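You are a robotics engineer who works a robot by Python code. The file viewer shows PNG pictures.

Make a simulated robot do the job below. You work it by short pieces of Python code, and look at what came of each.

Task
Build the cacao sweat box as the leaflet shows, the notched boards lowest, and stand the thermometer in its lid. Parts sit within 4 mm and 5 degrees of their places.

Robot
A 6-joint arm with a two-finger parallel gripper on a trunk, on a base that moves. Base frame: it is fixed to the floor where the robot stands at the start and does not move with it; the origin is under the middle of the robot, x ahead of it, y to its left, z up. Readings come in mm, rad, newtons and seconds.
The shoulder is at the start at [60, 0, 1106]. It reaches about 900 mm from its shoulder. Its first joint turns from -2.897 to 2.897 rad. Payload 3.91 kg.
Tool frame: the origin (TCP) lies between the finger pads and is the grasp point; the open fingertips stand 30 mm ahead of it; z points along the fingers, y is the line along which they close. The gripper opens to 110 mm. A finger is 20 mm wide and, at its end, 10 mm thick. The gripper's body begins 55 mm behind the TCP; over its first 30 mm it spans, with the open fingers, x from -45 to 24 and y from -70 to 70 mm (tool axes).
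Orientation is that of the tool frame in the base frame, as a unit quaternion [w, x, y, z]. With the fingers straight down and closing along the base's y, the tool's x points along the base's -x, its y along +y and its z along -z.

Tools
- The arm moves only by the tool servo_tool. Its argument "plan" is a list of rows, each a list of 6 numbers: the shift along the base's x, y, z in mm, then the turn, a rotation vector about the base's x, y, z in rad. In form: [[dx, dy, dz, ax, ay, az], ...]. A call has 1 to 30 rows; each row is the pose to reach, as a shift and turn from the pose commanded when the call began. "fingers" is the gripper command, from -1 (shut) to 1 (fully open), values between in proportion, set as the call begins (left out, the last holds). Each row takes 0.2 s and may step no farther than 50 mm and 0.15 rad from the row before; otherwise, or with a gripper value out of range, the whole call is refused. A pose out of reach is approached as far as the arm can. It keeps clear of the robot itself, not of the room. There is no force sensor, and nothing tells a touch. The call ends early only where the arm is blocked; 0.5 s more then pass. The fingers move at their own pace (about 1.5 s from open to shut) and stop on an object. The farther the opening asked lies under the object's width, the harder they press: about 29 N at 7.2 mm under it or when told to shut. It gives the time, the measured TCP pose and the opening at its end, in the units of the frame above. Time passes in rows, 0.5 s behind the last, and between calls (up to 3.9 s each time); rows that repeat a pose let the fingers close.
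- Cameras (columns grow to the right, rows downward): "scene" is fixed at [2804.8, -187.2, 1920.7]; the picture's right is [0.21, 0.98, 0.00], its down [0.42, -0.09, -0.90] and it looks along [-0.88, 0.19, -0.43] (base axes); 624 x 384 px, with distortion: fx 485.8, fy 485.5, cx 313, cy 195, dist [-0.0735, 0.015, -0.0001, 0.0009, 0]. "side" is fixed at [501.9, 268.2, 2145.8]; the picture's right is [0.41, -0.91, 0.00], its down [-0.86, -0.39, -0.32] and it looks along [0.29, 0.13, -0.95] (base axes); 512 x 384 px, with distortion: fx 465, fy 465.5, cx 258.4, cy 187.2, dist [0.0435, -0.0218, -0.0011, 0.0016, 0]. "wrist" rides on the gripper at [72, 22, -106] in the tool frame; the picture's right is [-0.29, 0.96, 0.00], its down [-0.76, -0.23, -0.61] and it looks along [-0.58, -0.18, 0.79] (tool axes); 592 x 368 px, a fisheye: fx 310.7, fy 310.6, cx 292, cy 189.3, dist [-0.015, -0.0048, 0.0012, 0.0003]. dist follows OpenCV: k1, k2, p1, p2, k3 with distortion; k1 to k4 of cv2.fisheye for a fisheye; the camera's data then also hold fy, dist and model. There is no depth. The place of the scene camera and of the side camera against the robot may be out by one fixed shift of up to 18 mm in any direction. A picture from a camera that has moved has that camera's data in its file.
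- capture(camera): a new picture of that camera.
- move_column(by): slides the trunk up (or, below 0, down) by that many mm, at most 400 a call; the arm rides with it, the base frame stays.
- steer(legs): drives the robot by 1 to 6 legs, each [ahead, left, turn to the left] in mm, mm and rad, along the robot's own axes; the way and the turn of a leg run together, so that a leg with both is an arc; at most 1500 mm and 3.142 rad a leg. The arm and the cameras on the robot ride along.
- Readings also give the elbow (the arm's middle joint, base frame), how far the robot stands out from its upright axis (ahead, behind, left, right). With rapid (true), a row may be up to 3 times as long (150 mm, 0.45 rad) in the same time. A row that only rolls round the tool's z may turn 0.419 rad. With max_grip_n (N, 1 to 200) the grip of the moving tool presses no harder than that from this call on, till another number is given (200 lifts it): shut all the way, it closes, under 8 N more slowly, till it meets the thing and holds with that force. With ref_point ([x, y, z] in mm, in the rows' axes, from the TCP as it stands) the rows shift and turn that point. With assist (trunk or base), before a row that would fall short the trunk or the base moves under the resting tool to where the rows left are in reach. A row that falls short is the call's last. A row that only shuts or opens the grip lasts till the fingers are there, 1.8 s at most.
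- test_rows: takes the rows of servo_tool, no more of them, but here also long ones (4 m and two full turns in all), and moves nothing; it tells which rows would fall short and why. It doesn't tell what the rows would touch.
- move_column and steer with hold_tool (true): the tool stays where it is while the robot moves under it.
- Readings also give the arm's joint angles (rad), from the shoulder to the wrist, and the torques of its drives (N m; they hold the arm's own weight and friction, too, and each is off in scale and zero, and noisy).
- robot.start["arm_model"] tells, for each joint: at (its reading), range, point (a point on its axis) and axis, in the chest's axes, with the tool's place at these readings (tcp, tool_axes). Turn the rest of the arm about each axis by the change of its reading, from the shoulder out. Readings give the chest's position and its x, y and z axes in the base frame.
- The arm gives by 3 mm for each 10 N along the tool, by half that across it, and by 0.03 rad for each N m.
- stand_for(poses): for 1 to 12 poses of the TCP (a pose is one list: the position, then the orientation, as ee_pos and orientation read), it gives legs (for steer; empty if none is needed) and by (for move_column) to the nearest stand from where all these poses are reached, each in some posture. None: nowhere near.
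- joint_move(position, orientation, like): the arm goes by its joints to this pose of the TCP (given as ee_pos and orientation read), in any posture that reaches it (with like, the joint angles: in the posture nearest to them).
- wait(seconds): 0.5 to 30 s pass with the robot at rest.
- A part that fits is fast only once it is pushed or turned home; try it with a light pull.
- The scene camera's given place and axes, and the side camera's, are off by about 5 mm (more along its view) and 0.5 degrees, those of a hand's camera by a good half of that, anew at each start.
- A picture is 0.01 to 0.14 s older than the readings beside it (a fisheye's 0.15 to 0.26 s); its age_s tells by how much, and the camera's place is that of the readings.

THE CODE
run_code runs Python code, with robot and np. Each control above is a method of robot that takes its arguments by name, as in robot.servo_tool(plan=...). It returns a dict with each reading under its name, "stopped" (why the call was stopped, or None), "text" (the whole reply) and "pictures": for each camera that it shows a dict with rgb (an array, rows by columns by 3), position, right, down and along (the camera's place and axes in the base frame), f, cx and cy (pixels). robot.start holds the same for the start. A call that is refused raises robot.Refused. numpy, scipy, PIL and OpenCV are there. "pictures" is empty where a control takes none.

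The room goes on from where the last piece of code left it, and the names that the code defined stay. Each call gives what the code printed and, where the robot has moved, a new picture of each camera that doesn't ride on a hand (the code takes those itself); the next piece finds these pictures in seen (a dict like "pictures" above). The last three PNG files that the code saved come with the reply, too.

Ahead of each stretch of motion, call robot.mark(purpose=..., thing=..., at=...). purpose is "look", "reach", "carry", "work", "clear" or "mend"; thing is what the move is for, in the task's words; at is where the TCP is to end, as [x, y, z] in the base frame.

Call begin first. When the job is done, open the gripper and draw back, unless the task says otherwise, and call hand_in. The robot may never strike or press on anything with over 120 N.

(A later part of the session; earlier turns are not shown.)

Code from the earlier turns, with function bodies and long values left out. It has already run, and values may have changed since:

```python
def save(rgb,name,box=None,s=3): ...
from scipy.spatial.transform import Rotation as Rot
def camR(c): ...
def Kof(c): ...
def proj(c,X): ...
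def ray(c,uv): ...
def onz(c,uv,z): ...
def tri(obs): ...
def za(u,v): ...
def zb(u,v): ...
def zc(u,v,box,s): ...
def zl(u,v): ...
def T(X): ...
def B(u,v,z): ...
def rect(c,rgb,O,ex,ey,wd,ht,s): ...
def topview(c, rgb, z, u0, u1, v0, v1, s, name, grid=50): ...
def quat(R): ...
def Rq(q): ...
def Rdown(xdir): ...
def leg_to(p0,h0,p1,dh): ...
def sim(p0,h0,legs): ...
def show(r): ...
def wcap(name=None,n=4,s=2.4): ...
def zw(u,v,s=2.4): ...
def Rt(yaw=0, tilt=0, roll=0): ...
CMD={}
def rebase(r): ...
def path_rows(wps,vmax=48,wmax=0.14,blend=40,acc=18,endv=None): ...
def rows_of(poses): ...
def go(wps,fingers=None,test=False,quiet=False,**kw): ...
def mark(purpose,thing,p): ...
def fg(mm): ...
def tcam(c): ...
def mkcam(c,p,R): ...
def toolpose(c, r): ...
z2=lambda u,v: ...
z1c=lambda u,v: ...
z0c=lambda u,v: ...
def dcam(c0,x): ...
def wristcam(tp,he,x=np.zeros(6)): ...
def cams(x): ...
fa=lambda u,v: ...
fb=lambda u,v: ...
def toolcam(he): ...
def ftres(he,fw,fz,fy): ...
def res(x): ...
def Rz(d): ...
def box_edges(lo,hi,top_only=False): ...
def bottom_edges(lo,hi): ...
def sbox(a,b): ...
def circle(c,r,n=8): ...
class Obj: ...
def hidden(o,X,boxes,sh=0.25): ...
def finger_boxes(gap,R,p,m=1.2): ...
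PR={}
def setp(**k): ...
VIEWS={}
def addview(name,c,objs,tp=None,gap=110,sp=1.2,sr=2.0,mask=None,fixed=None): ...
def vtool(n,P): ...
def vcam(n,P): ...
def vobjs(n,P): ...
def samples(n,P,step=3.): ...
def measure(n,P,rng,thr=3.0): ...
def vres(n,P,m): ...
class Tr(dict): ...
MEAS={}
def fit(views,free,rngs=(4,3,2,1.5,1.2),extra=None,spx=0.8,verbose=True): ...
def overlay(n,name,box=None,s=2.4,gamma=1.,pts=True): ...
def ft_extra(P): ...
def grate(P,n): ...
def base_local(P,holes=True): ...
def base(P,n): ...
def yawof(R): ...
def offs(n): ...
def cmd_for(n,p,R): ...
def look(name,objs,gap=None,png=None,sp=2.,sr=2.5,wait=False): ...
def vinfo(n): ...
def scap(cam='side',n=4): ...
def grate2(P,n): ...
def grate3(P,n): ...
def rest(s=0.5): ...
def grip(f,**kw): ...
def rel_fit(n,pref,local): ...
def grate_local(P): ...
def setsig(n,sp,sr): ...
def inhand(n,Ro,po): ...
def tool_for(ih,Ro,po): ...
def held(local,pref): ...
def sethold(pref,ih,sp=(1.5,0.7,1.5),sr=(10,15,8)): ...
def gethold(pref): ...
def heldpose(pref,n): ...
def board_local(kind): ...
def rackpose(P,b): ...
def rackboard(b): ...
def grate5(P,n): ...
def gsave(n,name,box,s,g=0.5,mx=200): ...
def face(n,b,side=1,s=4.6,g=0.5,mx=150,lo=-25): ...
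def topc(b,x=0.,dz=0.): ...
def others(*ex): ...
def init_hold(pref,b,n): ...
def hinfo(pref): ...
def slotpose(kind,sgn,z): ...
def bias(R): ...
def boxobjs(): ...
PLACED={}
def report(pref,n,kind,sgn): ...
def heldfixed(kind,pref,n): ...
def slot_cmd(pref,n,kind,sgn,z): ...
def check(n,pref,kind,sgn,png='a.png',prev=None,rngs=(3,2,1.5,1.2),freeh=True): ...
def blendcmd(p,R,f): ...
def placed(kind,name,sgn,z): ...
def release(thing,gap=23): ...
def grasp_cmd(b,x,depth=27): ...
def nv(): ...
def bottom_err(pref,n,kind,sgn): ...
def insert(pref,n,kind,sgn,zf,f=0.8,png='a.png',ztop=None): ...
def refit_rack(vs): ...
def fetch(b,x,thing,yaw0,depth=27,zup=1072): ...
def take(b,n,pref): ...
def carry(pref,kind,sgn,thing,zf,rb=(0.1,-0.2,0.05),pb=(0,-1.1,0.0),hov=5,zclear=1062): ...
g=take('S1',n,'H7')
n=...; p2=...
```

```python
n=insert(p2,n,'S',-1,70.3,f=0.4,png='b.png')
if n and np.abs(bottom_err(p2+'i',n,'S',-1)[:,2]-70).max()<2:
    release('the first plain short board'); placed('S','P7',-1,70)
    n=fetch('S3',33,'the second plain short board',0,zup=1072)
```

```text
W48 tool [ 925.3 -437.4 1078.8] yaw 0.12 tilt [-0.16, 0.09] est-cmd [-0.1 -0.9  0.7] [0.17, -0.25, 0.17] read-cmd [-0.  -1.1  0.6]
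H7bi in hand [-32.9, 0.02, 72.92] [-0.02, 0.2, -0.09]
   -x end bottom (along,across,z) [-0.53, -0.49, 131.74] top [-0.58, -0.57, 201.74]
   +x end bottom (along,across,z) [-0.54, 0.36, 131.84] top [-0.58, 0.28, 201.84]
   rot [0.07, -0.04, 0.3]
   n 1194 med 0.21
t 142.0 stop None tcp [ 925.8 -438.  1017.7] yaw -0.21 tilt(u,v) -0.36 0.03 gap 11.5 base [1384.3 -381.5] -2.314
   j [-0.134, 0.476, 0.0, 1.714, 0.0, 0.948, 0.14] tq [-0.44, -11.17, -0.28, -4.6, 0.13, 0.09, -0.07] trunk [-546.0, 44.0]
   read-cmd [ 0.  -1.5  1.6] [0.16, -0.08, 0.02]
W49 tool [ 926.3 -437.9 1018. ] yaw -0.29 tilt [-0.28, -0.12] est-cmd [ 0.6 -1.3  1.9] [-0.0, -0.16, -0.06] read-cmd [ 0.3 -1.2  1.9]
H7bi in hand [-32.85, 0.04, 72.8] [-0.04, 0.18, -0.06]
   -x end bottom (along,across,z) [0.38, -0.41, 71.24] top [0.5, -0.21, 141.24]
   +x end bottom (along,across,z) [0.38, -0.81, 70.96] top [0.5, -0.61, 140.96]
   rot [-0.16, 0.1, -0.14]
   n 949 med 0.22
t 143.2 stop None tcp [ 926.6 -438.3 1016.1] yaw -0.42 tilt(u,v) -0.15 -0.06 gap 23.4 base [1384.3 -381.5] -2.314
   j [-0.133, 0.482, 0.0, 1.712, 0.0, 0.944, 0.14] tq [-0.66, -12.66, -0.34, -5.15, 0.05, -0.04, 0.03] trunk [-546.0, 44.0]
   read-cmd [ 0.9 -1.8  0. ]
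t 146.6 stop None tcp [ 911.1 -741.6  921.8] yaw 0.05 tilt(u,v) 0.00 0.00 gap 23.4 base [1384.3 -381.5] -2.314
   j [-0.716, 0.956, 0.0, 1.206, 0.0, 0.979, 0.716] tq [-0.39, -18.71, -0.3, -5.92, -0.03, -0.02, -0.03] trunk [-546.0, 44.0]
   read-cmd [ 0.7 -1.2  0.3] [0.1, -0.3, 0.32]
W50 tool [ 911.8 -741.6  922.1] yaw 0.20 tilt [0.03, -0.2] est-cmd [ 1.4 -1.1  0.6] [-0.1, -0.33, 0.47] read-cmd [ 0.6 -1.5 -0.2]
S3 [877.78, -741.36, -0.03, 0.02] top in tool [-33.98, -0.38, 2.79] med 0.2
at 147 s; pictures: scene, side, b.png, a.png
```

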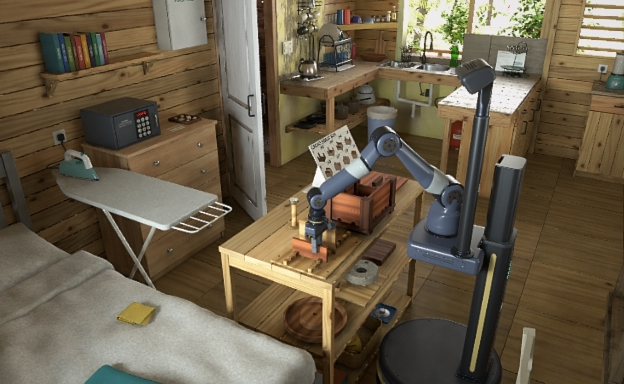

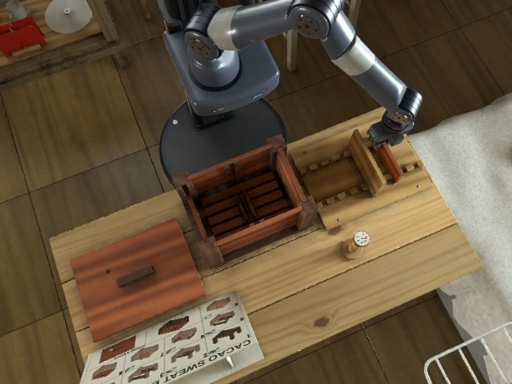

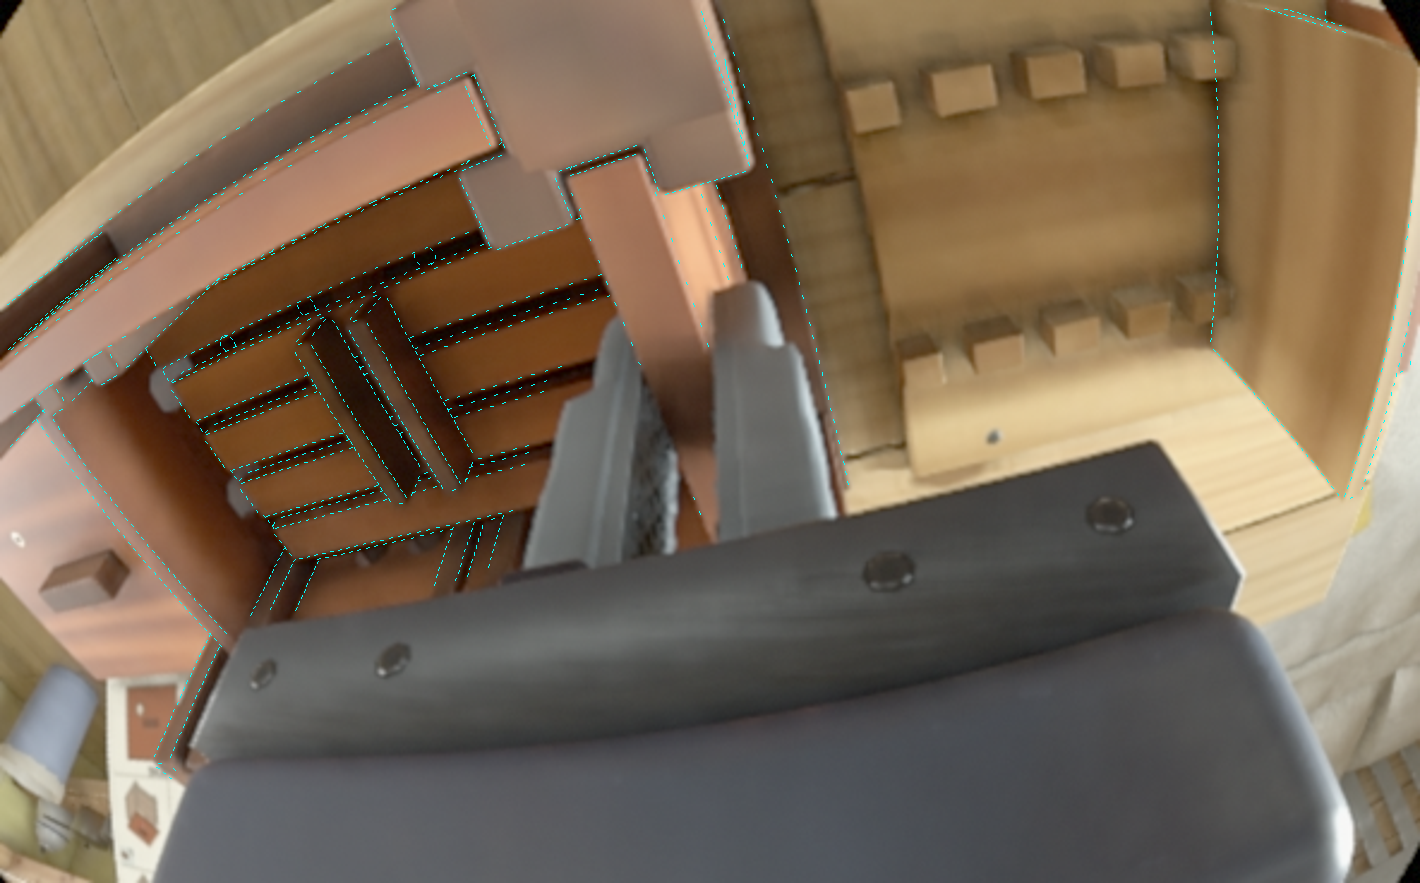

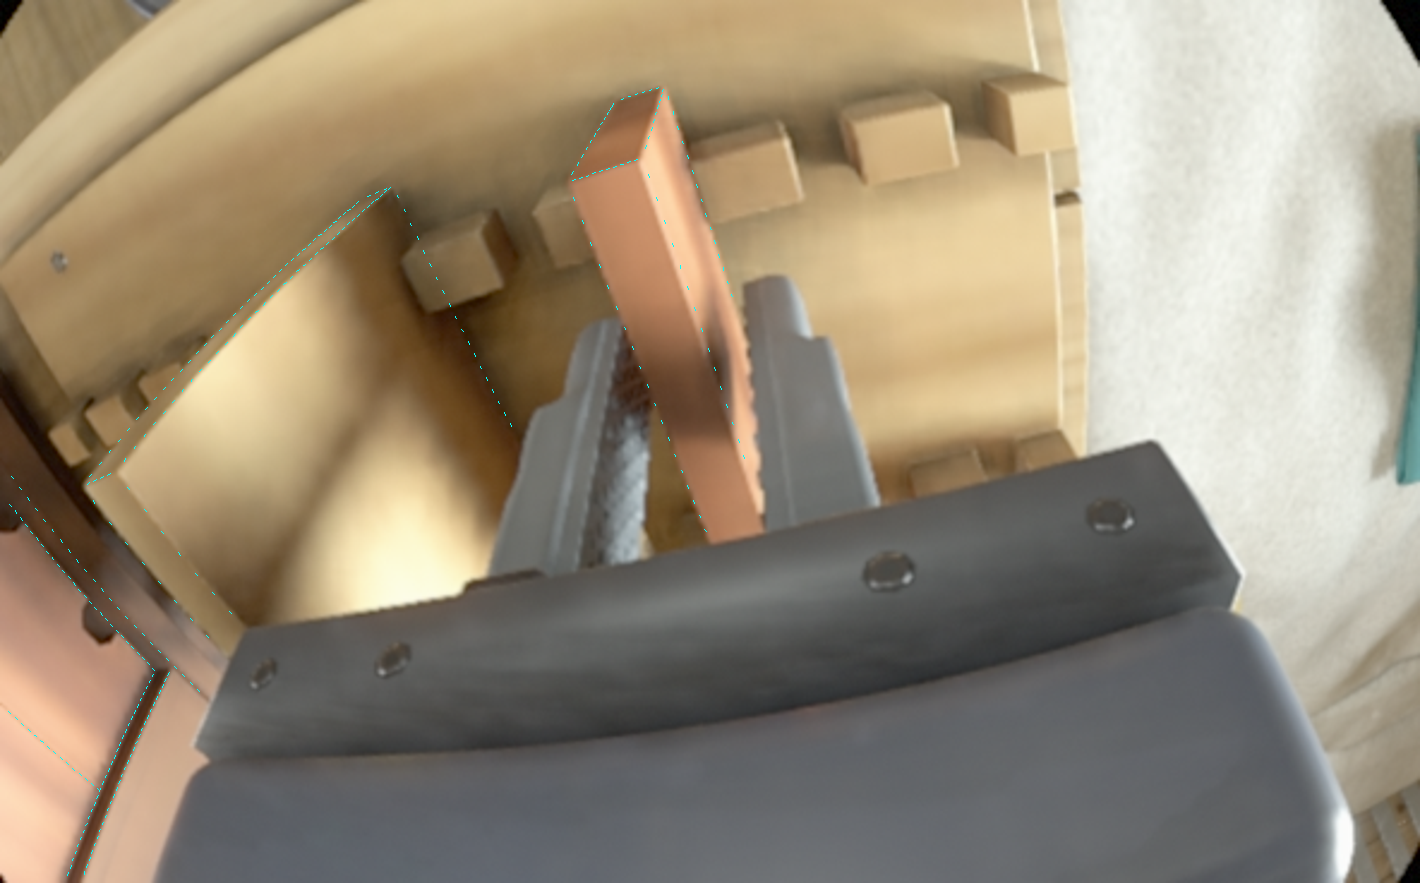

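```python
g=take('S3',n,'H8')
if 10<g<13: p2,n=carry('H8','S',1,'the second plain short board',70,rb=(0.0,-0.2,0.0),pb=(-0.3,-1.2,-0.6))
```

```text
t 147.6 stop None tcp [ 910.1 -742.2  922.5] yaw -0.57 tilt(u,v) 0.05 0.10 gap 11.9 base [1384.3 -381.5] -2.314
   j [-0.716, 0.956, 0.0, 1.203, 0.0, 0.983, 0.724] tq [-0.27, -19.25, -0.25, -5.5, -0.01, 0.01, -0.07] trunk [-546.0, 44.0]
   read-cmd [-0.3 -1.8  1. ]
before closing [-34.   -0.6  72.8] [0.16, -0.03, 0.18]
H8 in hand [-33.51, -0.03, 73.01] [0.14, 0.09, -0.11]
t 152.8 stop None tcp [ 927.4 -167.3 1094.1] yaw -0.42 tilt(u,v) 0.05 0.10 gap 11.8 base [1384.3 -381.5] -2.314
   j [0.504, 0.487, 0.0, 1.433, -0.002, 1.223, -0.496] tq [-0.23, -14.33, -0.43, -6.66, 0.07, 0.05, -0.05] trunk [-546.0, 44.0]
   read-cmd [ 0.3 -1.3  1.2] [0.24, -0.34, -0.22]
W52 tool [ 927.2 -167.2 1092.8] yaw -0.45 tilt [0.01, 0.09] est-cmd [ 0.1 -1.2 -0.1] [0.22, -0.3, -0.24] read-cmd [ 0.6 -1.2  1.3]
H8b in hand [-33.5, -0.07, 73.08] [0.1, 0.01, -0.17]
   -x end bottom (along,across,z) [0.55, 0.73, 145.48] top [0.52, 0.5, 215.48]
   +x end bottom (along,across,z) [0.55, 0.22, 145.56] top [0.51, -0.02, 215.56]
   rot [0.19, -0.03, -0.18]
   n 1044 med 0.2
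at 153 s; pictures: scene, side, a.png
```

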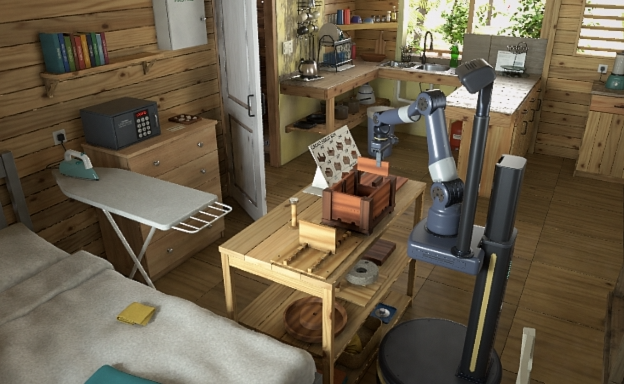

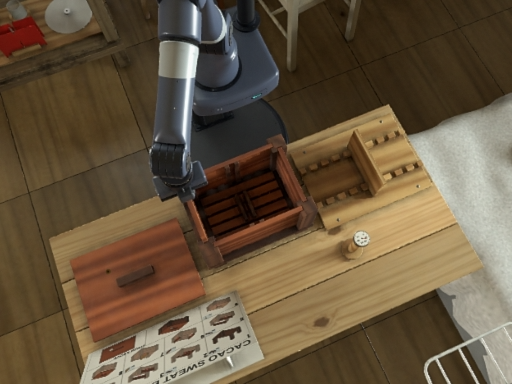

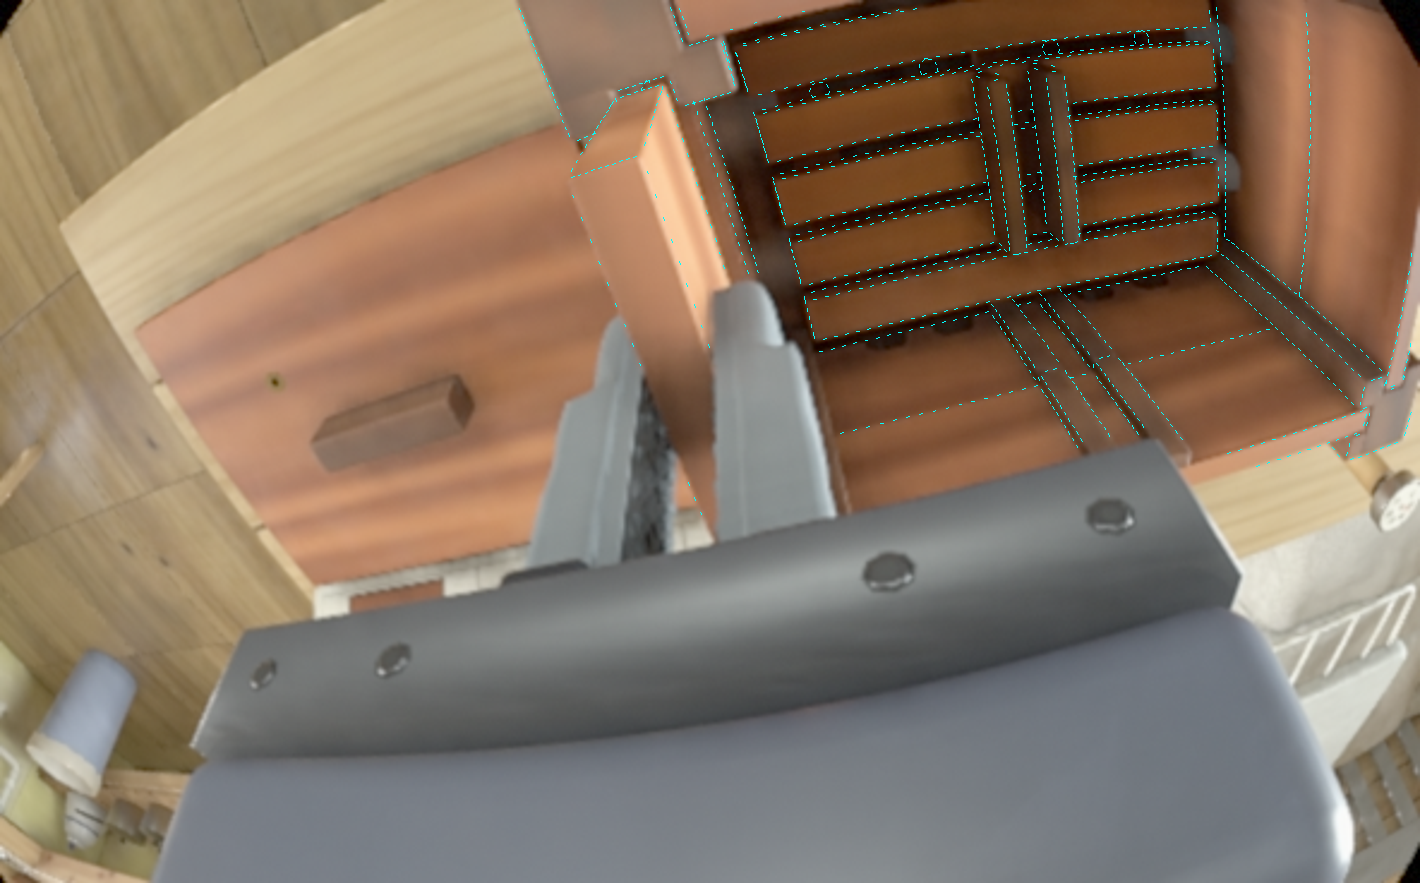

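```python
n=insert(p2,n,'S',1,70.3,f=0.6,png='b.png')
vs=['W25','W30','W35','W45','W47','W49','W50','W19','W11']
fit(vs+['S0'],['Du','Dv','Dl','Dy','DL','DH','DT']+[k+'.*' for k in vs],rngs=(2,1.5,1.2),verbose=False)
print({k:round(float(PR[k]),2) for k in ['Du','Dv','Dl','Dy','DL','DH','DT']})
vs=['W27','W32','W37','W39','W42','W44','W47','W49','W52',n]
fit(vs,['P1*','P2*','P3*','P4*','P5*','P6*','P7*','g5*','rw','rt','rh']+[k+'.*' for k in vs],rngs=(2,1.5,1.2),verbose=False)
for k in PLACED: print(k,[round(float(PR[f'{k}.{j}']),2) for j in 'aczyl'])
print({k:round(float(PR[k]),2) for k in ['g5u','g5v','g5yaw','g5z','bu','bv','bz','rw','rt','rh']})
overlay(n,'b.png',gamma=0.6)
```

```text
W53 tool [ 926.6 -167.4 1078.8] yaw 0.03 tilt [-0.27, -0.19] est-cmd [-0.2 -1.3 -0.6] [0.06, -0.03, 0.13] read-cmd [-0.  -2.1  0.3]
H8bi in hand [-33.71, -0.05, 73.15] [0.06, -0.1, -0.23]
   -x end bottom (along,across,z) [-0.67, -0.88, 132.13] top [-0.22, -0.72, 202.12]
   +x end bottom (along,across,z) [-0.68, 0.13, 131.09] top [-0.23, 0.29, 201.09]
   rot [-0.13, 0.37, 0.36]
   n 1000 med 0.19
t 156.6 stop None tcp [ 925.6 -167.  1018.5] yaw 0.05 tilt(u,v) -0.14 -0.31 gap 11.8 base [1384.3 -381.5] -2.314
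   j [0.508, 0.59, 0.0, 1.529, 0.007, 1.021, -0.51] tq [-0.23, -15.05, -0.34, -5.98, -0.01, -0.07, -0.07] trunk [-546.0, 44.0]
   read-cmd [-1.3 -0.9  0.6] [-0.14, 0.06, 0.35]
W54 tool [ 926.4 -166.7 1017.7] yaw 0.10 tilt [-0.25, -0.26] est-cmd [-0.6 -0.6 -0.2] [-0.08, 0.17, 0.41] read-cmd [-0.5 -0.5  1.1]
H8bi in hand [-33.46, -0.09, 73.07] [0.11, -0.0, -0.19]
   -x end bottom (along,across,z) [-0.61, -0.26, 70.93] top [-0.29, -0.08, 140.93]
   +x end bottom (along,across,z) [-0.61, 0.81, 70.2] top [-0.3, 1.0, 140.2]
   rot [-0.15, 0.26, 0.38]
   n 931 med 0.2
{'Du': 871.76, 'Dv': -667.28, 'Dl': -0.07, 'Dy': -0.22, 'DL': 172.89, 'DH': 118.21, 'DT': 10.52}
P1 [-0.03, -0.0, -0.17, 0.09, -0.02]
P2 [0.33, -0.73, 0.16, -0.02, -0.2]
P3 [-0.04, 0.67, 0.14, 0.18, 0.02]
P4 [0.47, -0.23, 0.34, -0.15, -0.48]
P5 [-0.22, 0.04, 0.11, 0.04, -0.07]
P6 [0.09, 0.25, 0.05, 0.19, 0.12]
P7 [0.0, -0.23, 0.06, 0.08, 0.54]
{'g5u': 891.23, 'g5v': -302.76, 'g5yaw': -0.47, 'g5z': 892.51, 'bu': 892.98, 'bv': -302.29, 'bz': 874.23, 'rw': 15.34, 'rt': 11.66, 'rh': 6.85}
at 157 s; pictures: scene, side, b.png
```

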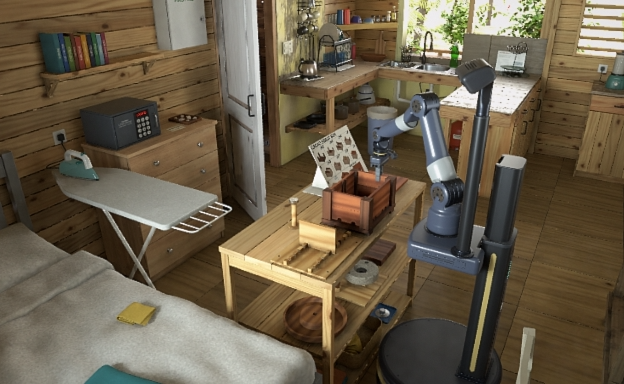

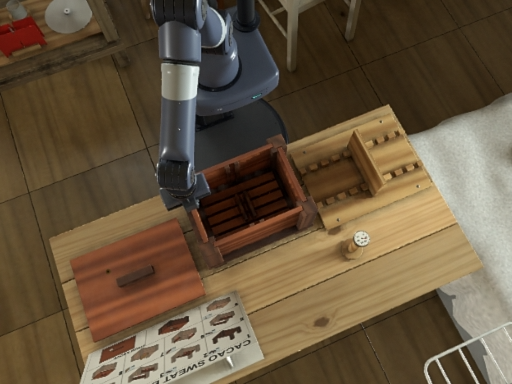

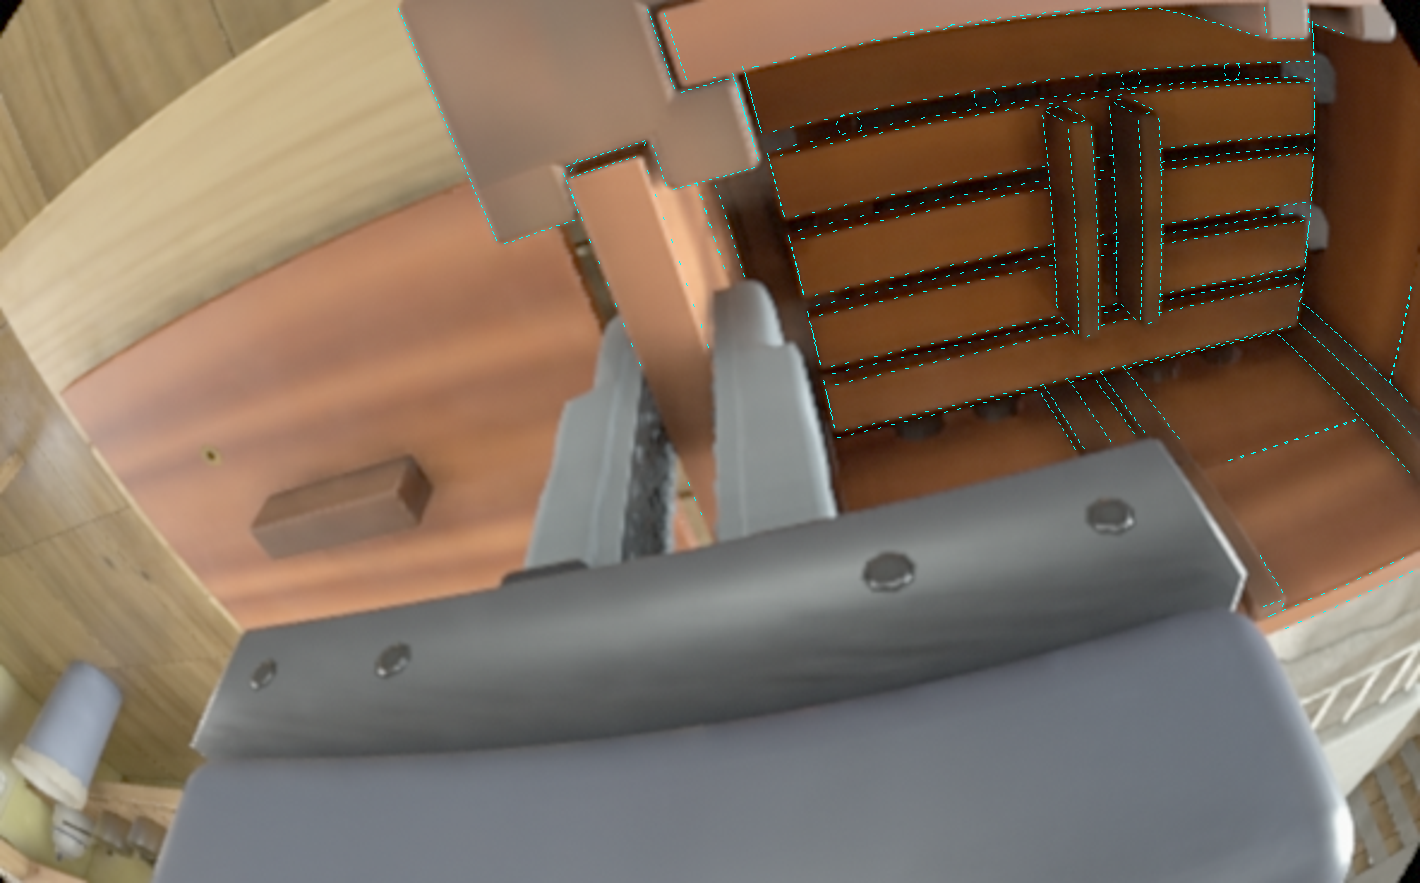

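```python
release('the second plain short board'); placed('S','P8',1,70)
def fetchD():
    p,R=grasp_cmd('D',33,27); mark('reach','the divider',p); p0=CMD['p'].copy()
    wps=[(p0+[0,0,42],CMD['R'],30),(np.r_[p0[0],p0[1]-35,1074],R),(np.r_[p[0],p[1]+60,1074],R),(p+[0,0,62],R),(p+[0,0,42],R,25),(p,R,14)]
    r=go(wps,blend=30,endv=6); r=rest(); n=nv()
    look(n,boxobjs()+others(),sp=1.0,sr=1.6)
    fit([n],[n+'.*'],rngs=(4,3,2,1.5,1.2),verbose=False); vinfo(n); overlay(n,'a.png',gamma=0.8)
    print('top in tool',(vtool(n,PR)[1].T@(topc('D')-vtool(n,PR)[0])).round(2).tolist(),'med',np.median(np.abs(vres(n,PR,MEAS[n]))).round(2)); return n
n=fetchD()
```

```text
t 157.7 stop None tcp [ 926.6 -166.3 1018.9] yaw -0.21 tilt(u,v) 0.26 0.01 gap 23.7 base [1384.3 -381.5] -2.314
   j [0.504, 0.59, 0.0, 1.527, -0.002, 1.026, -0.497] tq [0.24, -13.97, -0.33, -5.96, 0.12, -0.04, -0.04] trunk [-546.0, 44.0]
   read-cmd [-0.3 -0.2  1. ]
t 162.2 stop None tcp [ 903.9 -668.3  969.1] yaw -0.32 tilt(u,v) -0.15 -0.06 gap 23.7 base [1384.3 -381.5] -2.314
   j [-0.597, 0.785, 0.0, 1.361, -0.002, 0.991, 0.606] tq [0.07, -16.71, -0.43, -5.59, 0.02, 0.09, -0.07] trunk [-546.0, 44.0]
   read-cmd [-0.9 -2.6 -0.6] [0.04, -0.15, 0.05]
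W55 tool [ 905.3 -666.7  969.6] yaw -0.26 tilt [-0.22, 0.07] est-cmd [ 0.5 -0.9 -0.1] [0.17, -0.08, 0.1] read-cmd [-0.3 -0.   0. ]
top in tool [-33.52, 0.58, 2.22] med 0.27
at 163 s; pictures: scene, side, a.png
```

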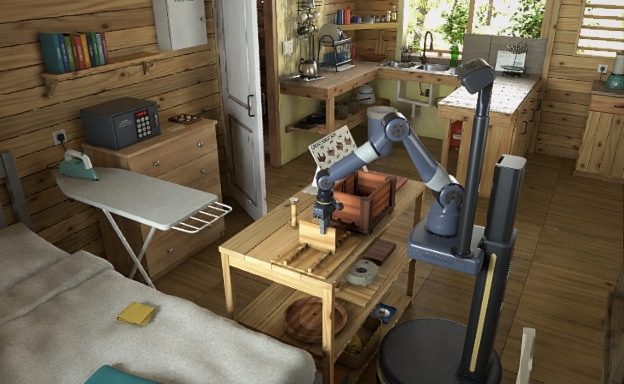

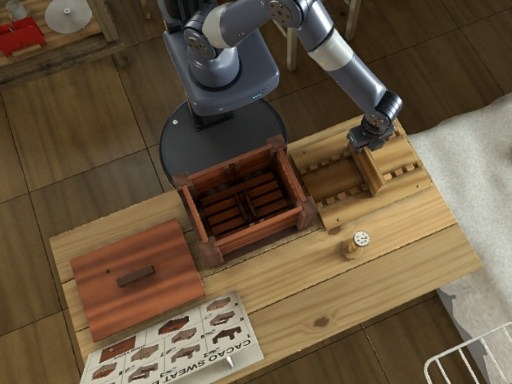

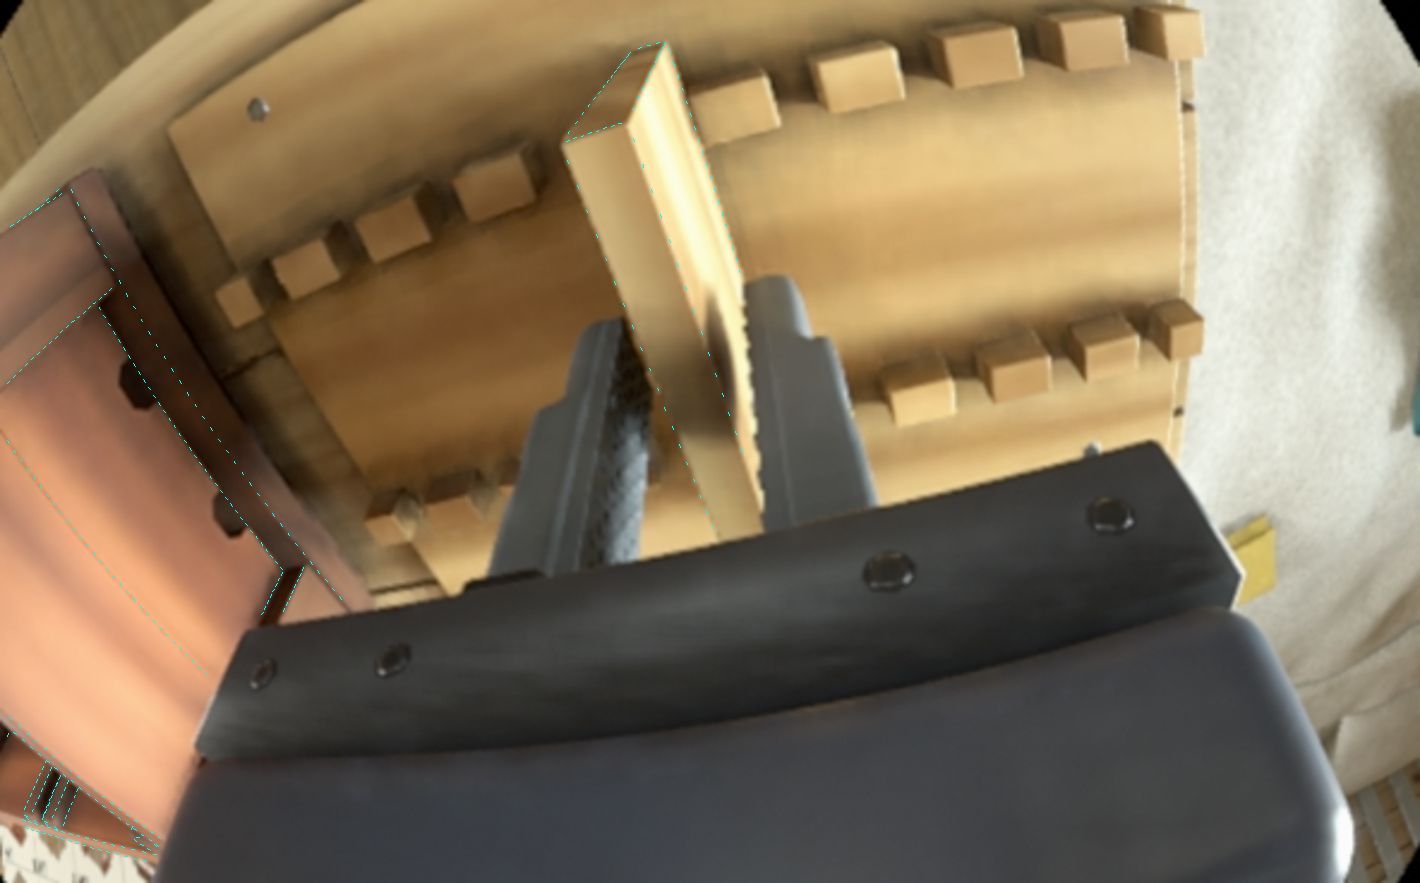

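```python
g=take('D',n,'H9')
if 8<g<13:
    pS,RS=tool_for(gethold('H9'),*slotpose('D',0,PR['bh']+6))
    mark('carry','the divider',pS-[0,0,128])
    pC=pS-[0,-1.1,0]; RC=Rot.from_rotvec(-np.radians([0.1,-0.15,0])).as_matrix()@RS; p0=CMD['p'].copy(); zz=pC[2]+18
    r=go([(p0+[0,0,32],CMD['R'],14),(p0+[2,8,90],CMD['R']),((915,-570,zz),RC),((pC[0],pC[1]-12,zz),RC),(pC,RC,12)],blend=30,endv=5); r=rest()
    p2='H9b'; sethold(p2,gethold('H9'),sp=(0.7,0.3,0.7),sr=(3,10,2.5)); n=nv()
    check(n,p2,'D',0,rngs=(4,3,2,1.5,1.2))
```

```text
t 163.4 stop None tcp [ 904.2 -667.6  970.1] yaw -0.32 tilt(u,v) -0.26 -0.01 gap 10.5 base [1384.3 -381.5] -2.314
   j [-0.597, 0.785, 0.0, 1.36, -0.003, 0.993, 0.606] tq [-0.37, -17.16, -0.23, -5.47, 0.06, 0.05, -0.04] trunk [-546.0, 44.0]
   read-cmd [-0.5 -1.8  0.4]
before closing [-33.1   0.9 120.4] [-0.14, 0.22, -0.04]
H9 in hand [-32.57, 0.26, 120.64] [-0.19, 0.28, -0.07]
t 167.0 stop None tcp [ 925.2 -301.5 1142.2] yaw -0.31 tilt(u,v) -0.10 0.05 gap 10.5 base [1384.3 -381.5] -2.314
   j [0.208, 0.316, 0.0, 1.51, 0.0, 1.312, -0.201] tq [-0.46, -11.54, -0.33, -7.14, 0.03, 0.05, 0.02] trunk [-546.0, 44.0]
   read-cmd [-1.  -0.1  1.4] [-0.04, -0.33, -0.16]
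W57 tool [ 926.2 -301.1 1141.5] yaw -0.29 tilt [-0.17, 0.01] est-cmd [0.1 0.3 0.7] [-0.08, -0.26, -0.13] read-cmd [0.3 0.5 1.3]
H9b in hand [-32.5, 0.47, 120.76] [-0.34, 0.29, -0.07]
   -x end bottom (along,across,z) [0.38, 1.07, 146.48] top [0.13, 1.75, 264.68]
   +x end bottom (along,across,z) [0.37, 0.67, 146.84] top [0.13, 1.36, 265.04]
   rot [-0.33, -0.12, -0.13]
   n 936 med 0.25
at 168 s; pictures: scene, side, a.png
```

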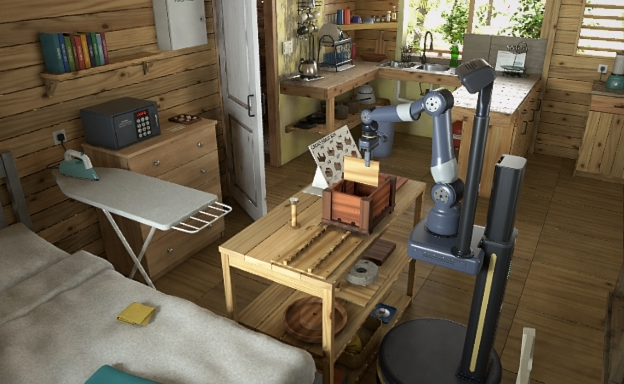

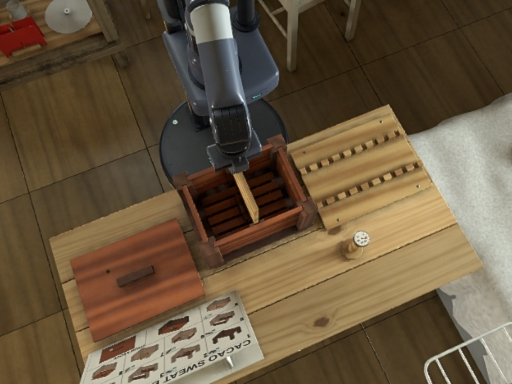

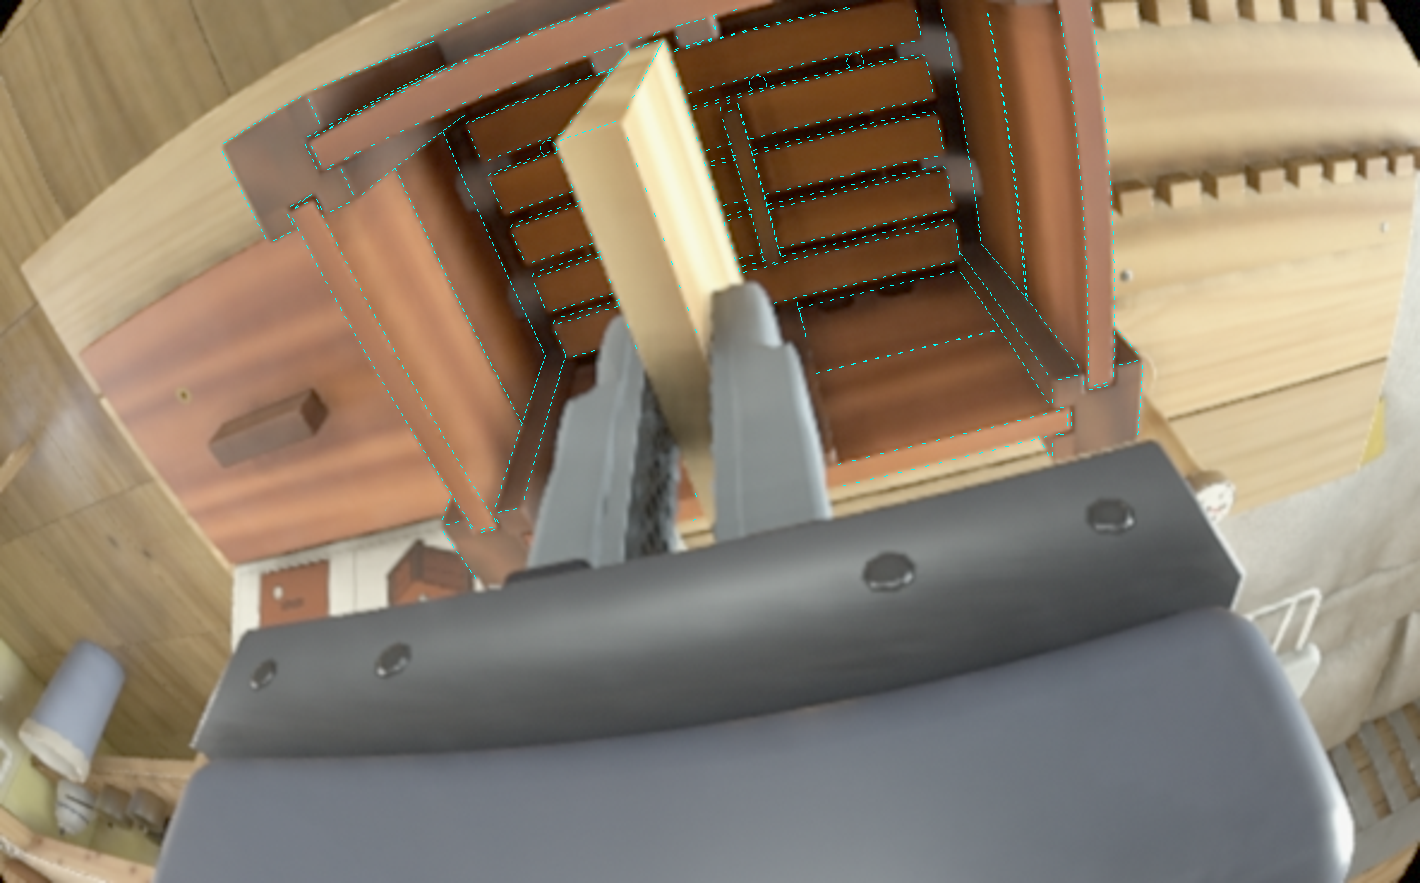

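```python
n=insert(p2,n,'D',0,18.6,f=0.9)
```

```text
W58 tool [ 926.2 -303.8 1126.2] yaw 0.21 tilt [-0.35, 0.44] est-cmd [ 0.2 -1.1 -0. ] [0.06, -0.19, 0.25] read-cmd [ 0.6 -0.9  0.3]
H9bi in hand [-32.51, 0.53, 120.92] [-0.39, 0.27, -0.08]
   -x end bottom (along,across,z) [-0.04, -1.87, 131.33] top [0.12, -1.97, 249.54]
   +x end bottom (along,across,z) [-0.04, -0.7, 131.09] top [0.12, -0.81, 249.3]
   rot [0.05, 0.08, 0.39]
   n 923 med 0.22
t 172.4 stop None tcp [ 924.8 -303.2 1015.3] yaw -0.31 tilt(u,v) -0.02 0.51 gap 10.5 base [1384.3 -381.5] -2.314
   j [0.199, 0.496, 0.0, 1.698, -0.01, 0.942, -0.188] tq [-0.16, -11.72, -0.4, -4.59, 0.07, -0.04, 0.05] trunk [-546.0, 44.0]
   read-cmd [-1.1 -1.1  2.2] [0.16, -0.46, -0.04]
W59 tool [ 925.3 -302.7 1014.3] yaw -0.26 tilt [-0.3, 0.46] est-cmd [-0.6 -0.6  1.1] [0.11, -0.19, 0.01] read-cmd [-0.9 -0.9  2. ]
H9bi in hand [-32.62, 0.37, 120.96] [-0.34, 0.25, -0.08]
   -x end bottom (along,across,z) [-0.92, 0.51, 19.33] top [-0.8, 0.25, 137.54]
   +x end bottom (along,across,z) [-0.92, 0.22, 19.16] top [-0.8, -0.04, 137.37]
   rot [0.13, 0.06, -0.1]
   n 863 med 0.25
at 173 s; pictures: scene, side, a.png
```

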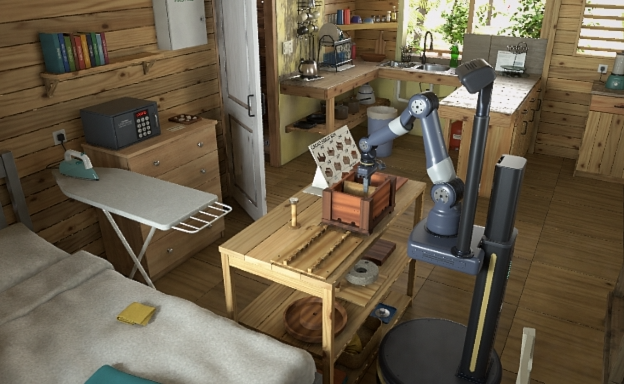

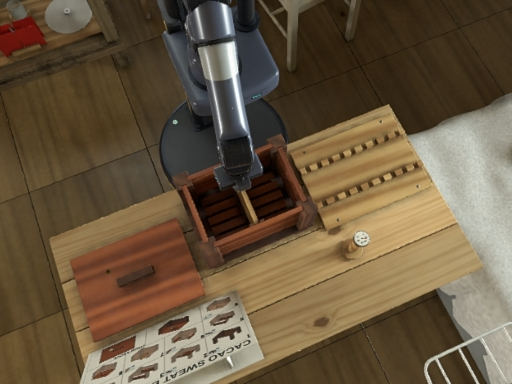

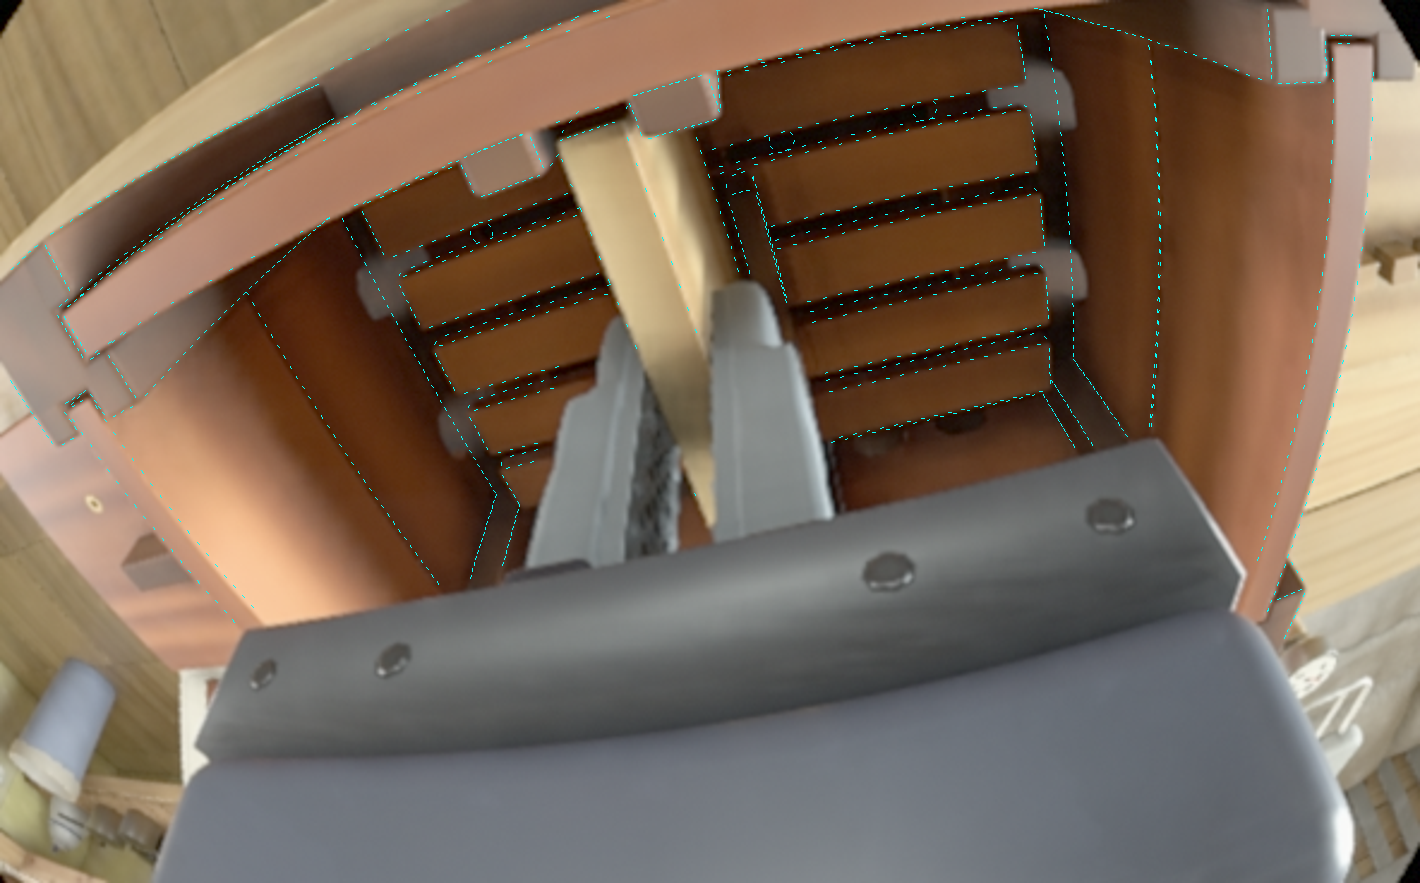

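```python
setp(lu=(834,4),lv=(48,4),lz=(862,4),lyaw=(0,1),lL=(314,4),lW=(233,4),lt=(12,2),lhL=(100,5),lhW=(22,3),lhH=(24,4),lou=(46,3),lov=(68,3),lor=(7,2))
def lid_local(P):
    b=((-P['lW']/2,-P['lL']/2,-P['lt']),(P['lW']/2,P['lL']/2,0)); h=((-P['lhW']/2,-P['lhL']/2,0),(P['lhW']/2,P['lhL']/2,P['lhH']))
    E=box_edges(*b)+bottom_edges(*b)+box_edges(*h)+bottom_edges(*h)+circle((P['lou'],P['lov'],0.01),P['lor'])
    return E,[b,h]
def lid(P,n): return Obj(*lid_local(P),Rz(P['lyaw']),np.array([P['lu'],P['lv'],P['lz']]))
LV=['W1','W9','W27','W29','W52','W54','W57','W47','W32','W22','W10']
for k in LV+['S0','C0']: VIEWS[k]['objs']=VIEWS[k]['objs']+[lid]
fit(LV+['S0','C0'],['l*','W1.*'],rngs=(4,3,2,1.5,1.2))
overlay('W54','a.png',(0,60,280,290),5,gamma=0.7); overlay('W1','b.png',(210,40,470,230),5,gamma=0.8); overlay('W10','c.png',(0,120,180,320),5,gamma=0.7)
```

```text
{'W1': (704, 0.17), 'W9': (1119, 0.27), 'W27': (1254, 0.27), 'W29': (943, 0.36), 'W52': (1207, 0.19), 'W54': (1118, 0.21), 'W57': (1056, 0.24), 'W47': (1292, 0.22), 'W32': (1528, 0.24), 'W22': (789, 0.23), 'W10': (903, 0.18), 'S0': (1267, 0.18), 'C0': (204, 0.23)}
W1.0=-0.45(0.30)  W1.1=-0.93(0.46)  W1.2=-2.34(0.41)  W1.3=0.79(0.90)  W1.4=1.91(0.98)  W1.5=1.80(0.63)  lu=833.59(0.12)  lv=44.91(0.18)  lz=864.32(0.17)  lyaw=-0.07(0.05)  lL=313.42(0.25)  lW=233.16(0.24)  lt=13.32(0.22)  lhL=97.48(0.35)  lhW=22.76(0.18)  lhH=27.05(0.17)  lou=46.93(0.44)  lov=69.28(0.53)  lor=4.55(0.35)
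at 173 s; pictures: a.png, b.png, c.png
```

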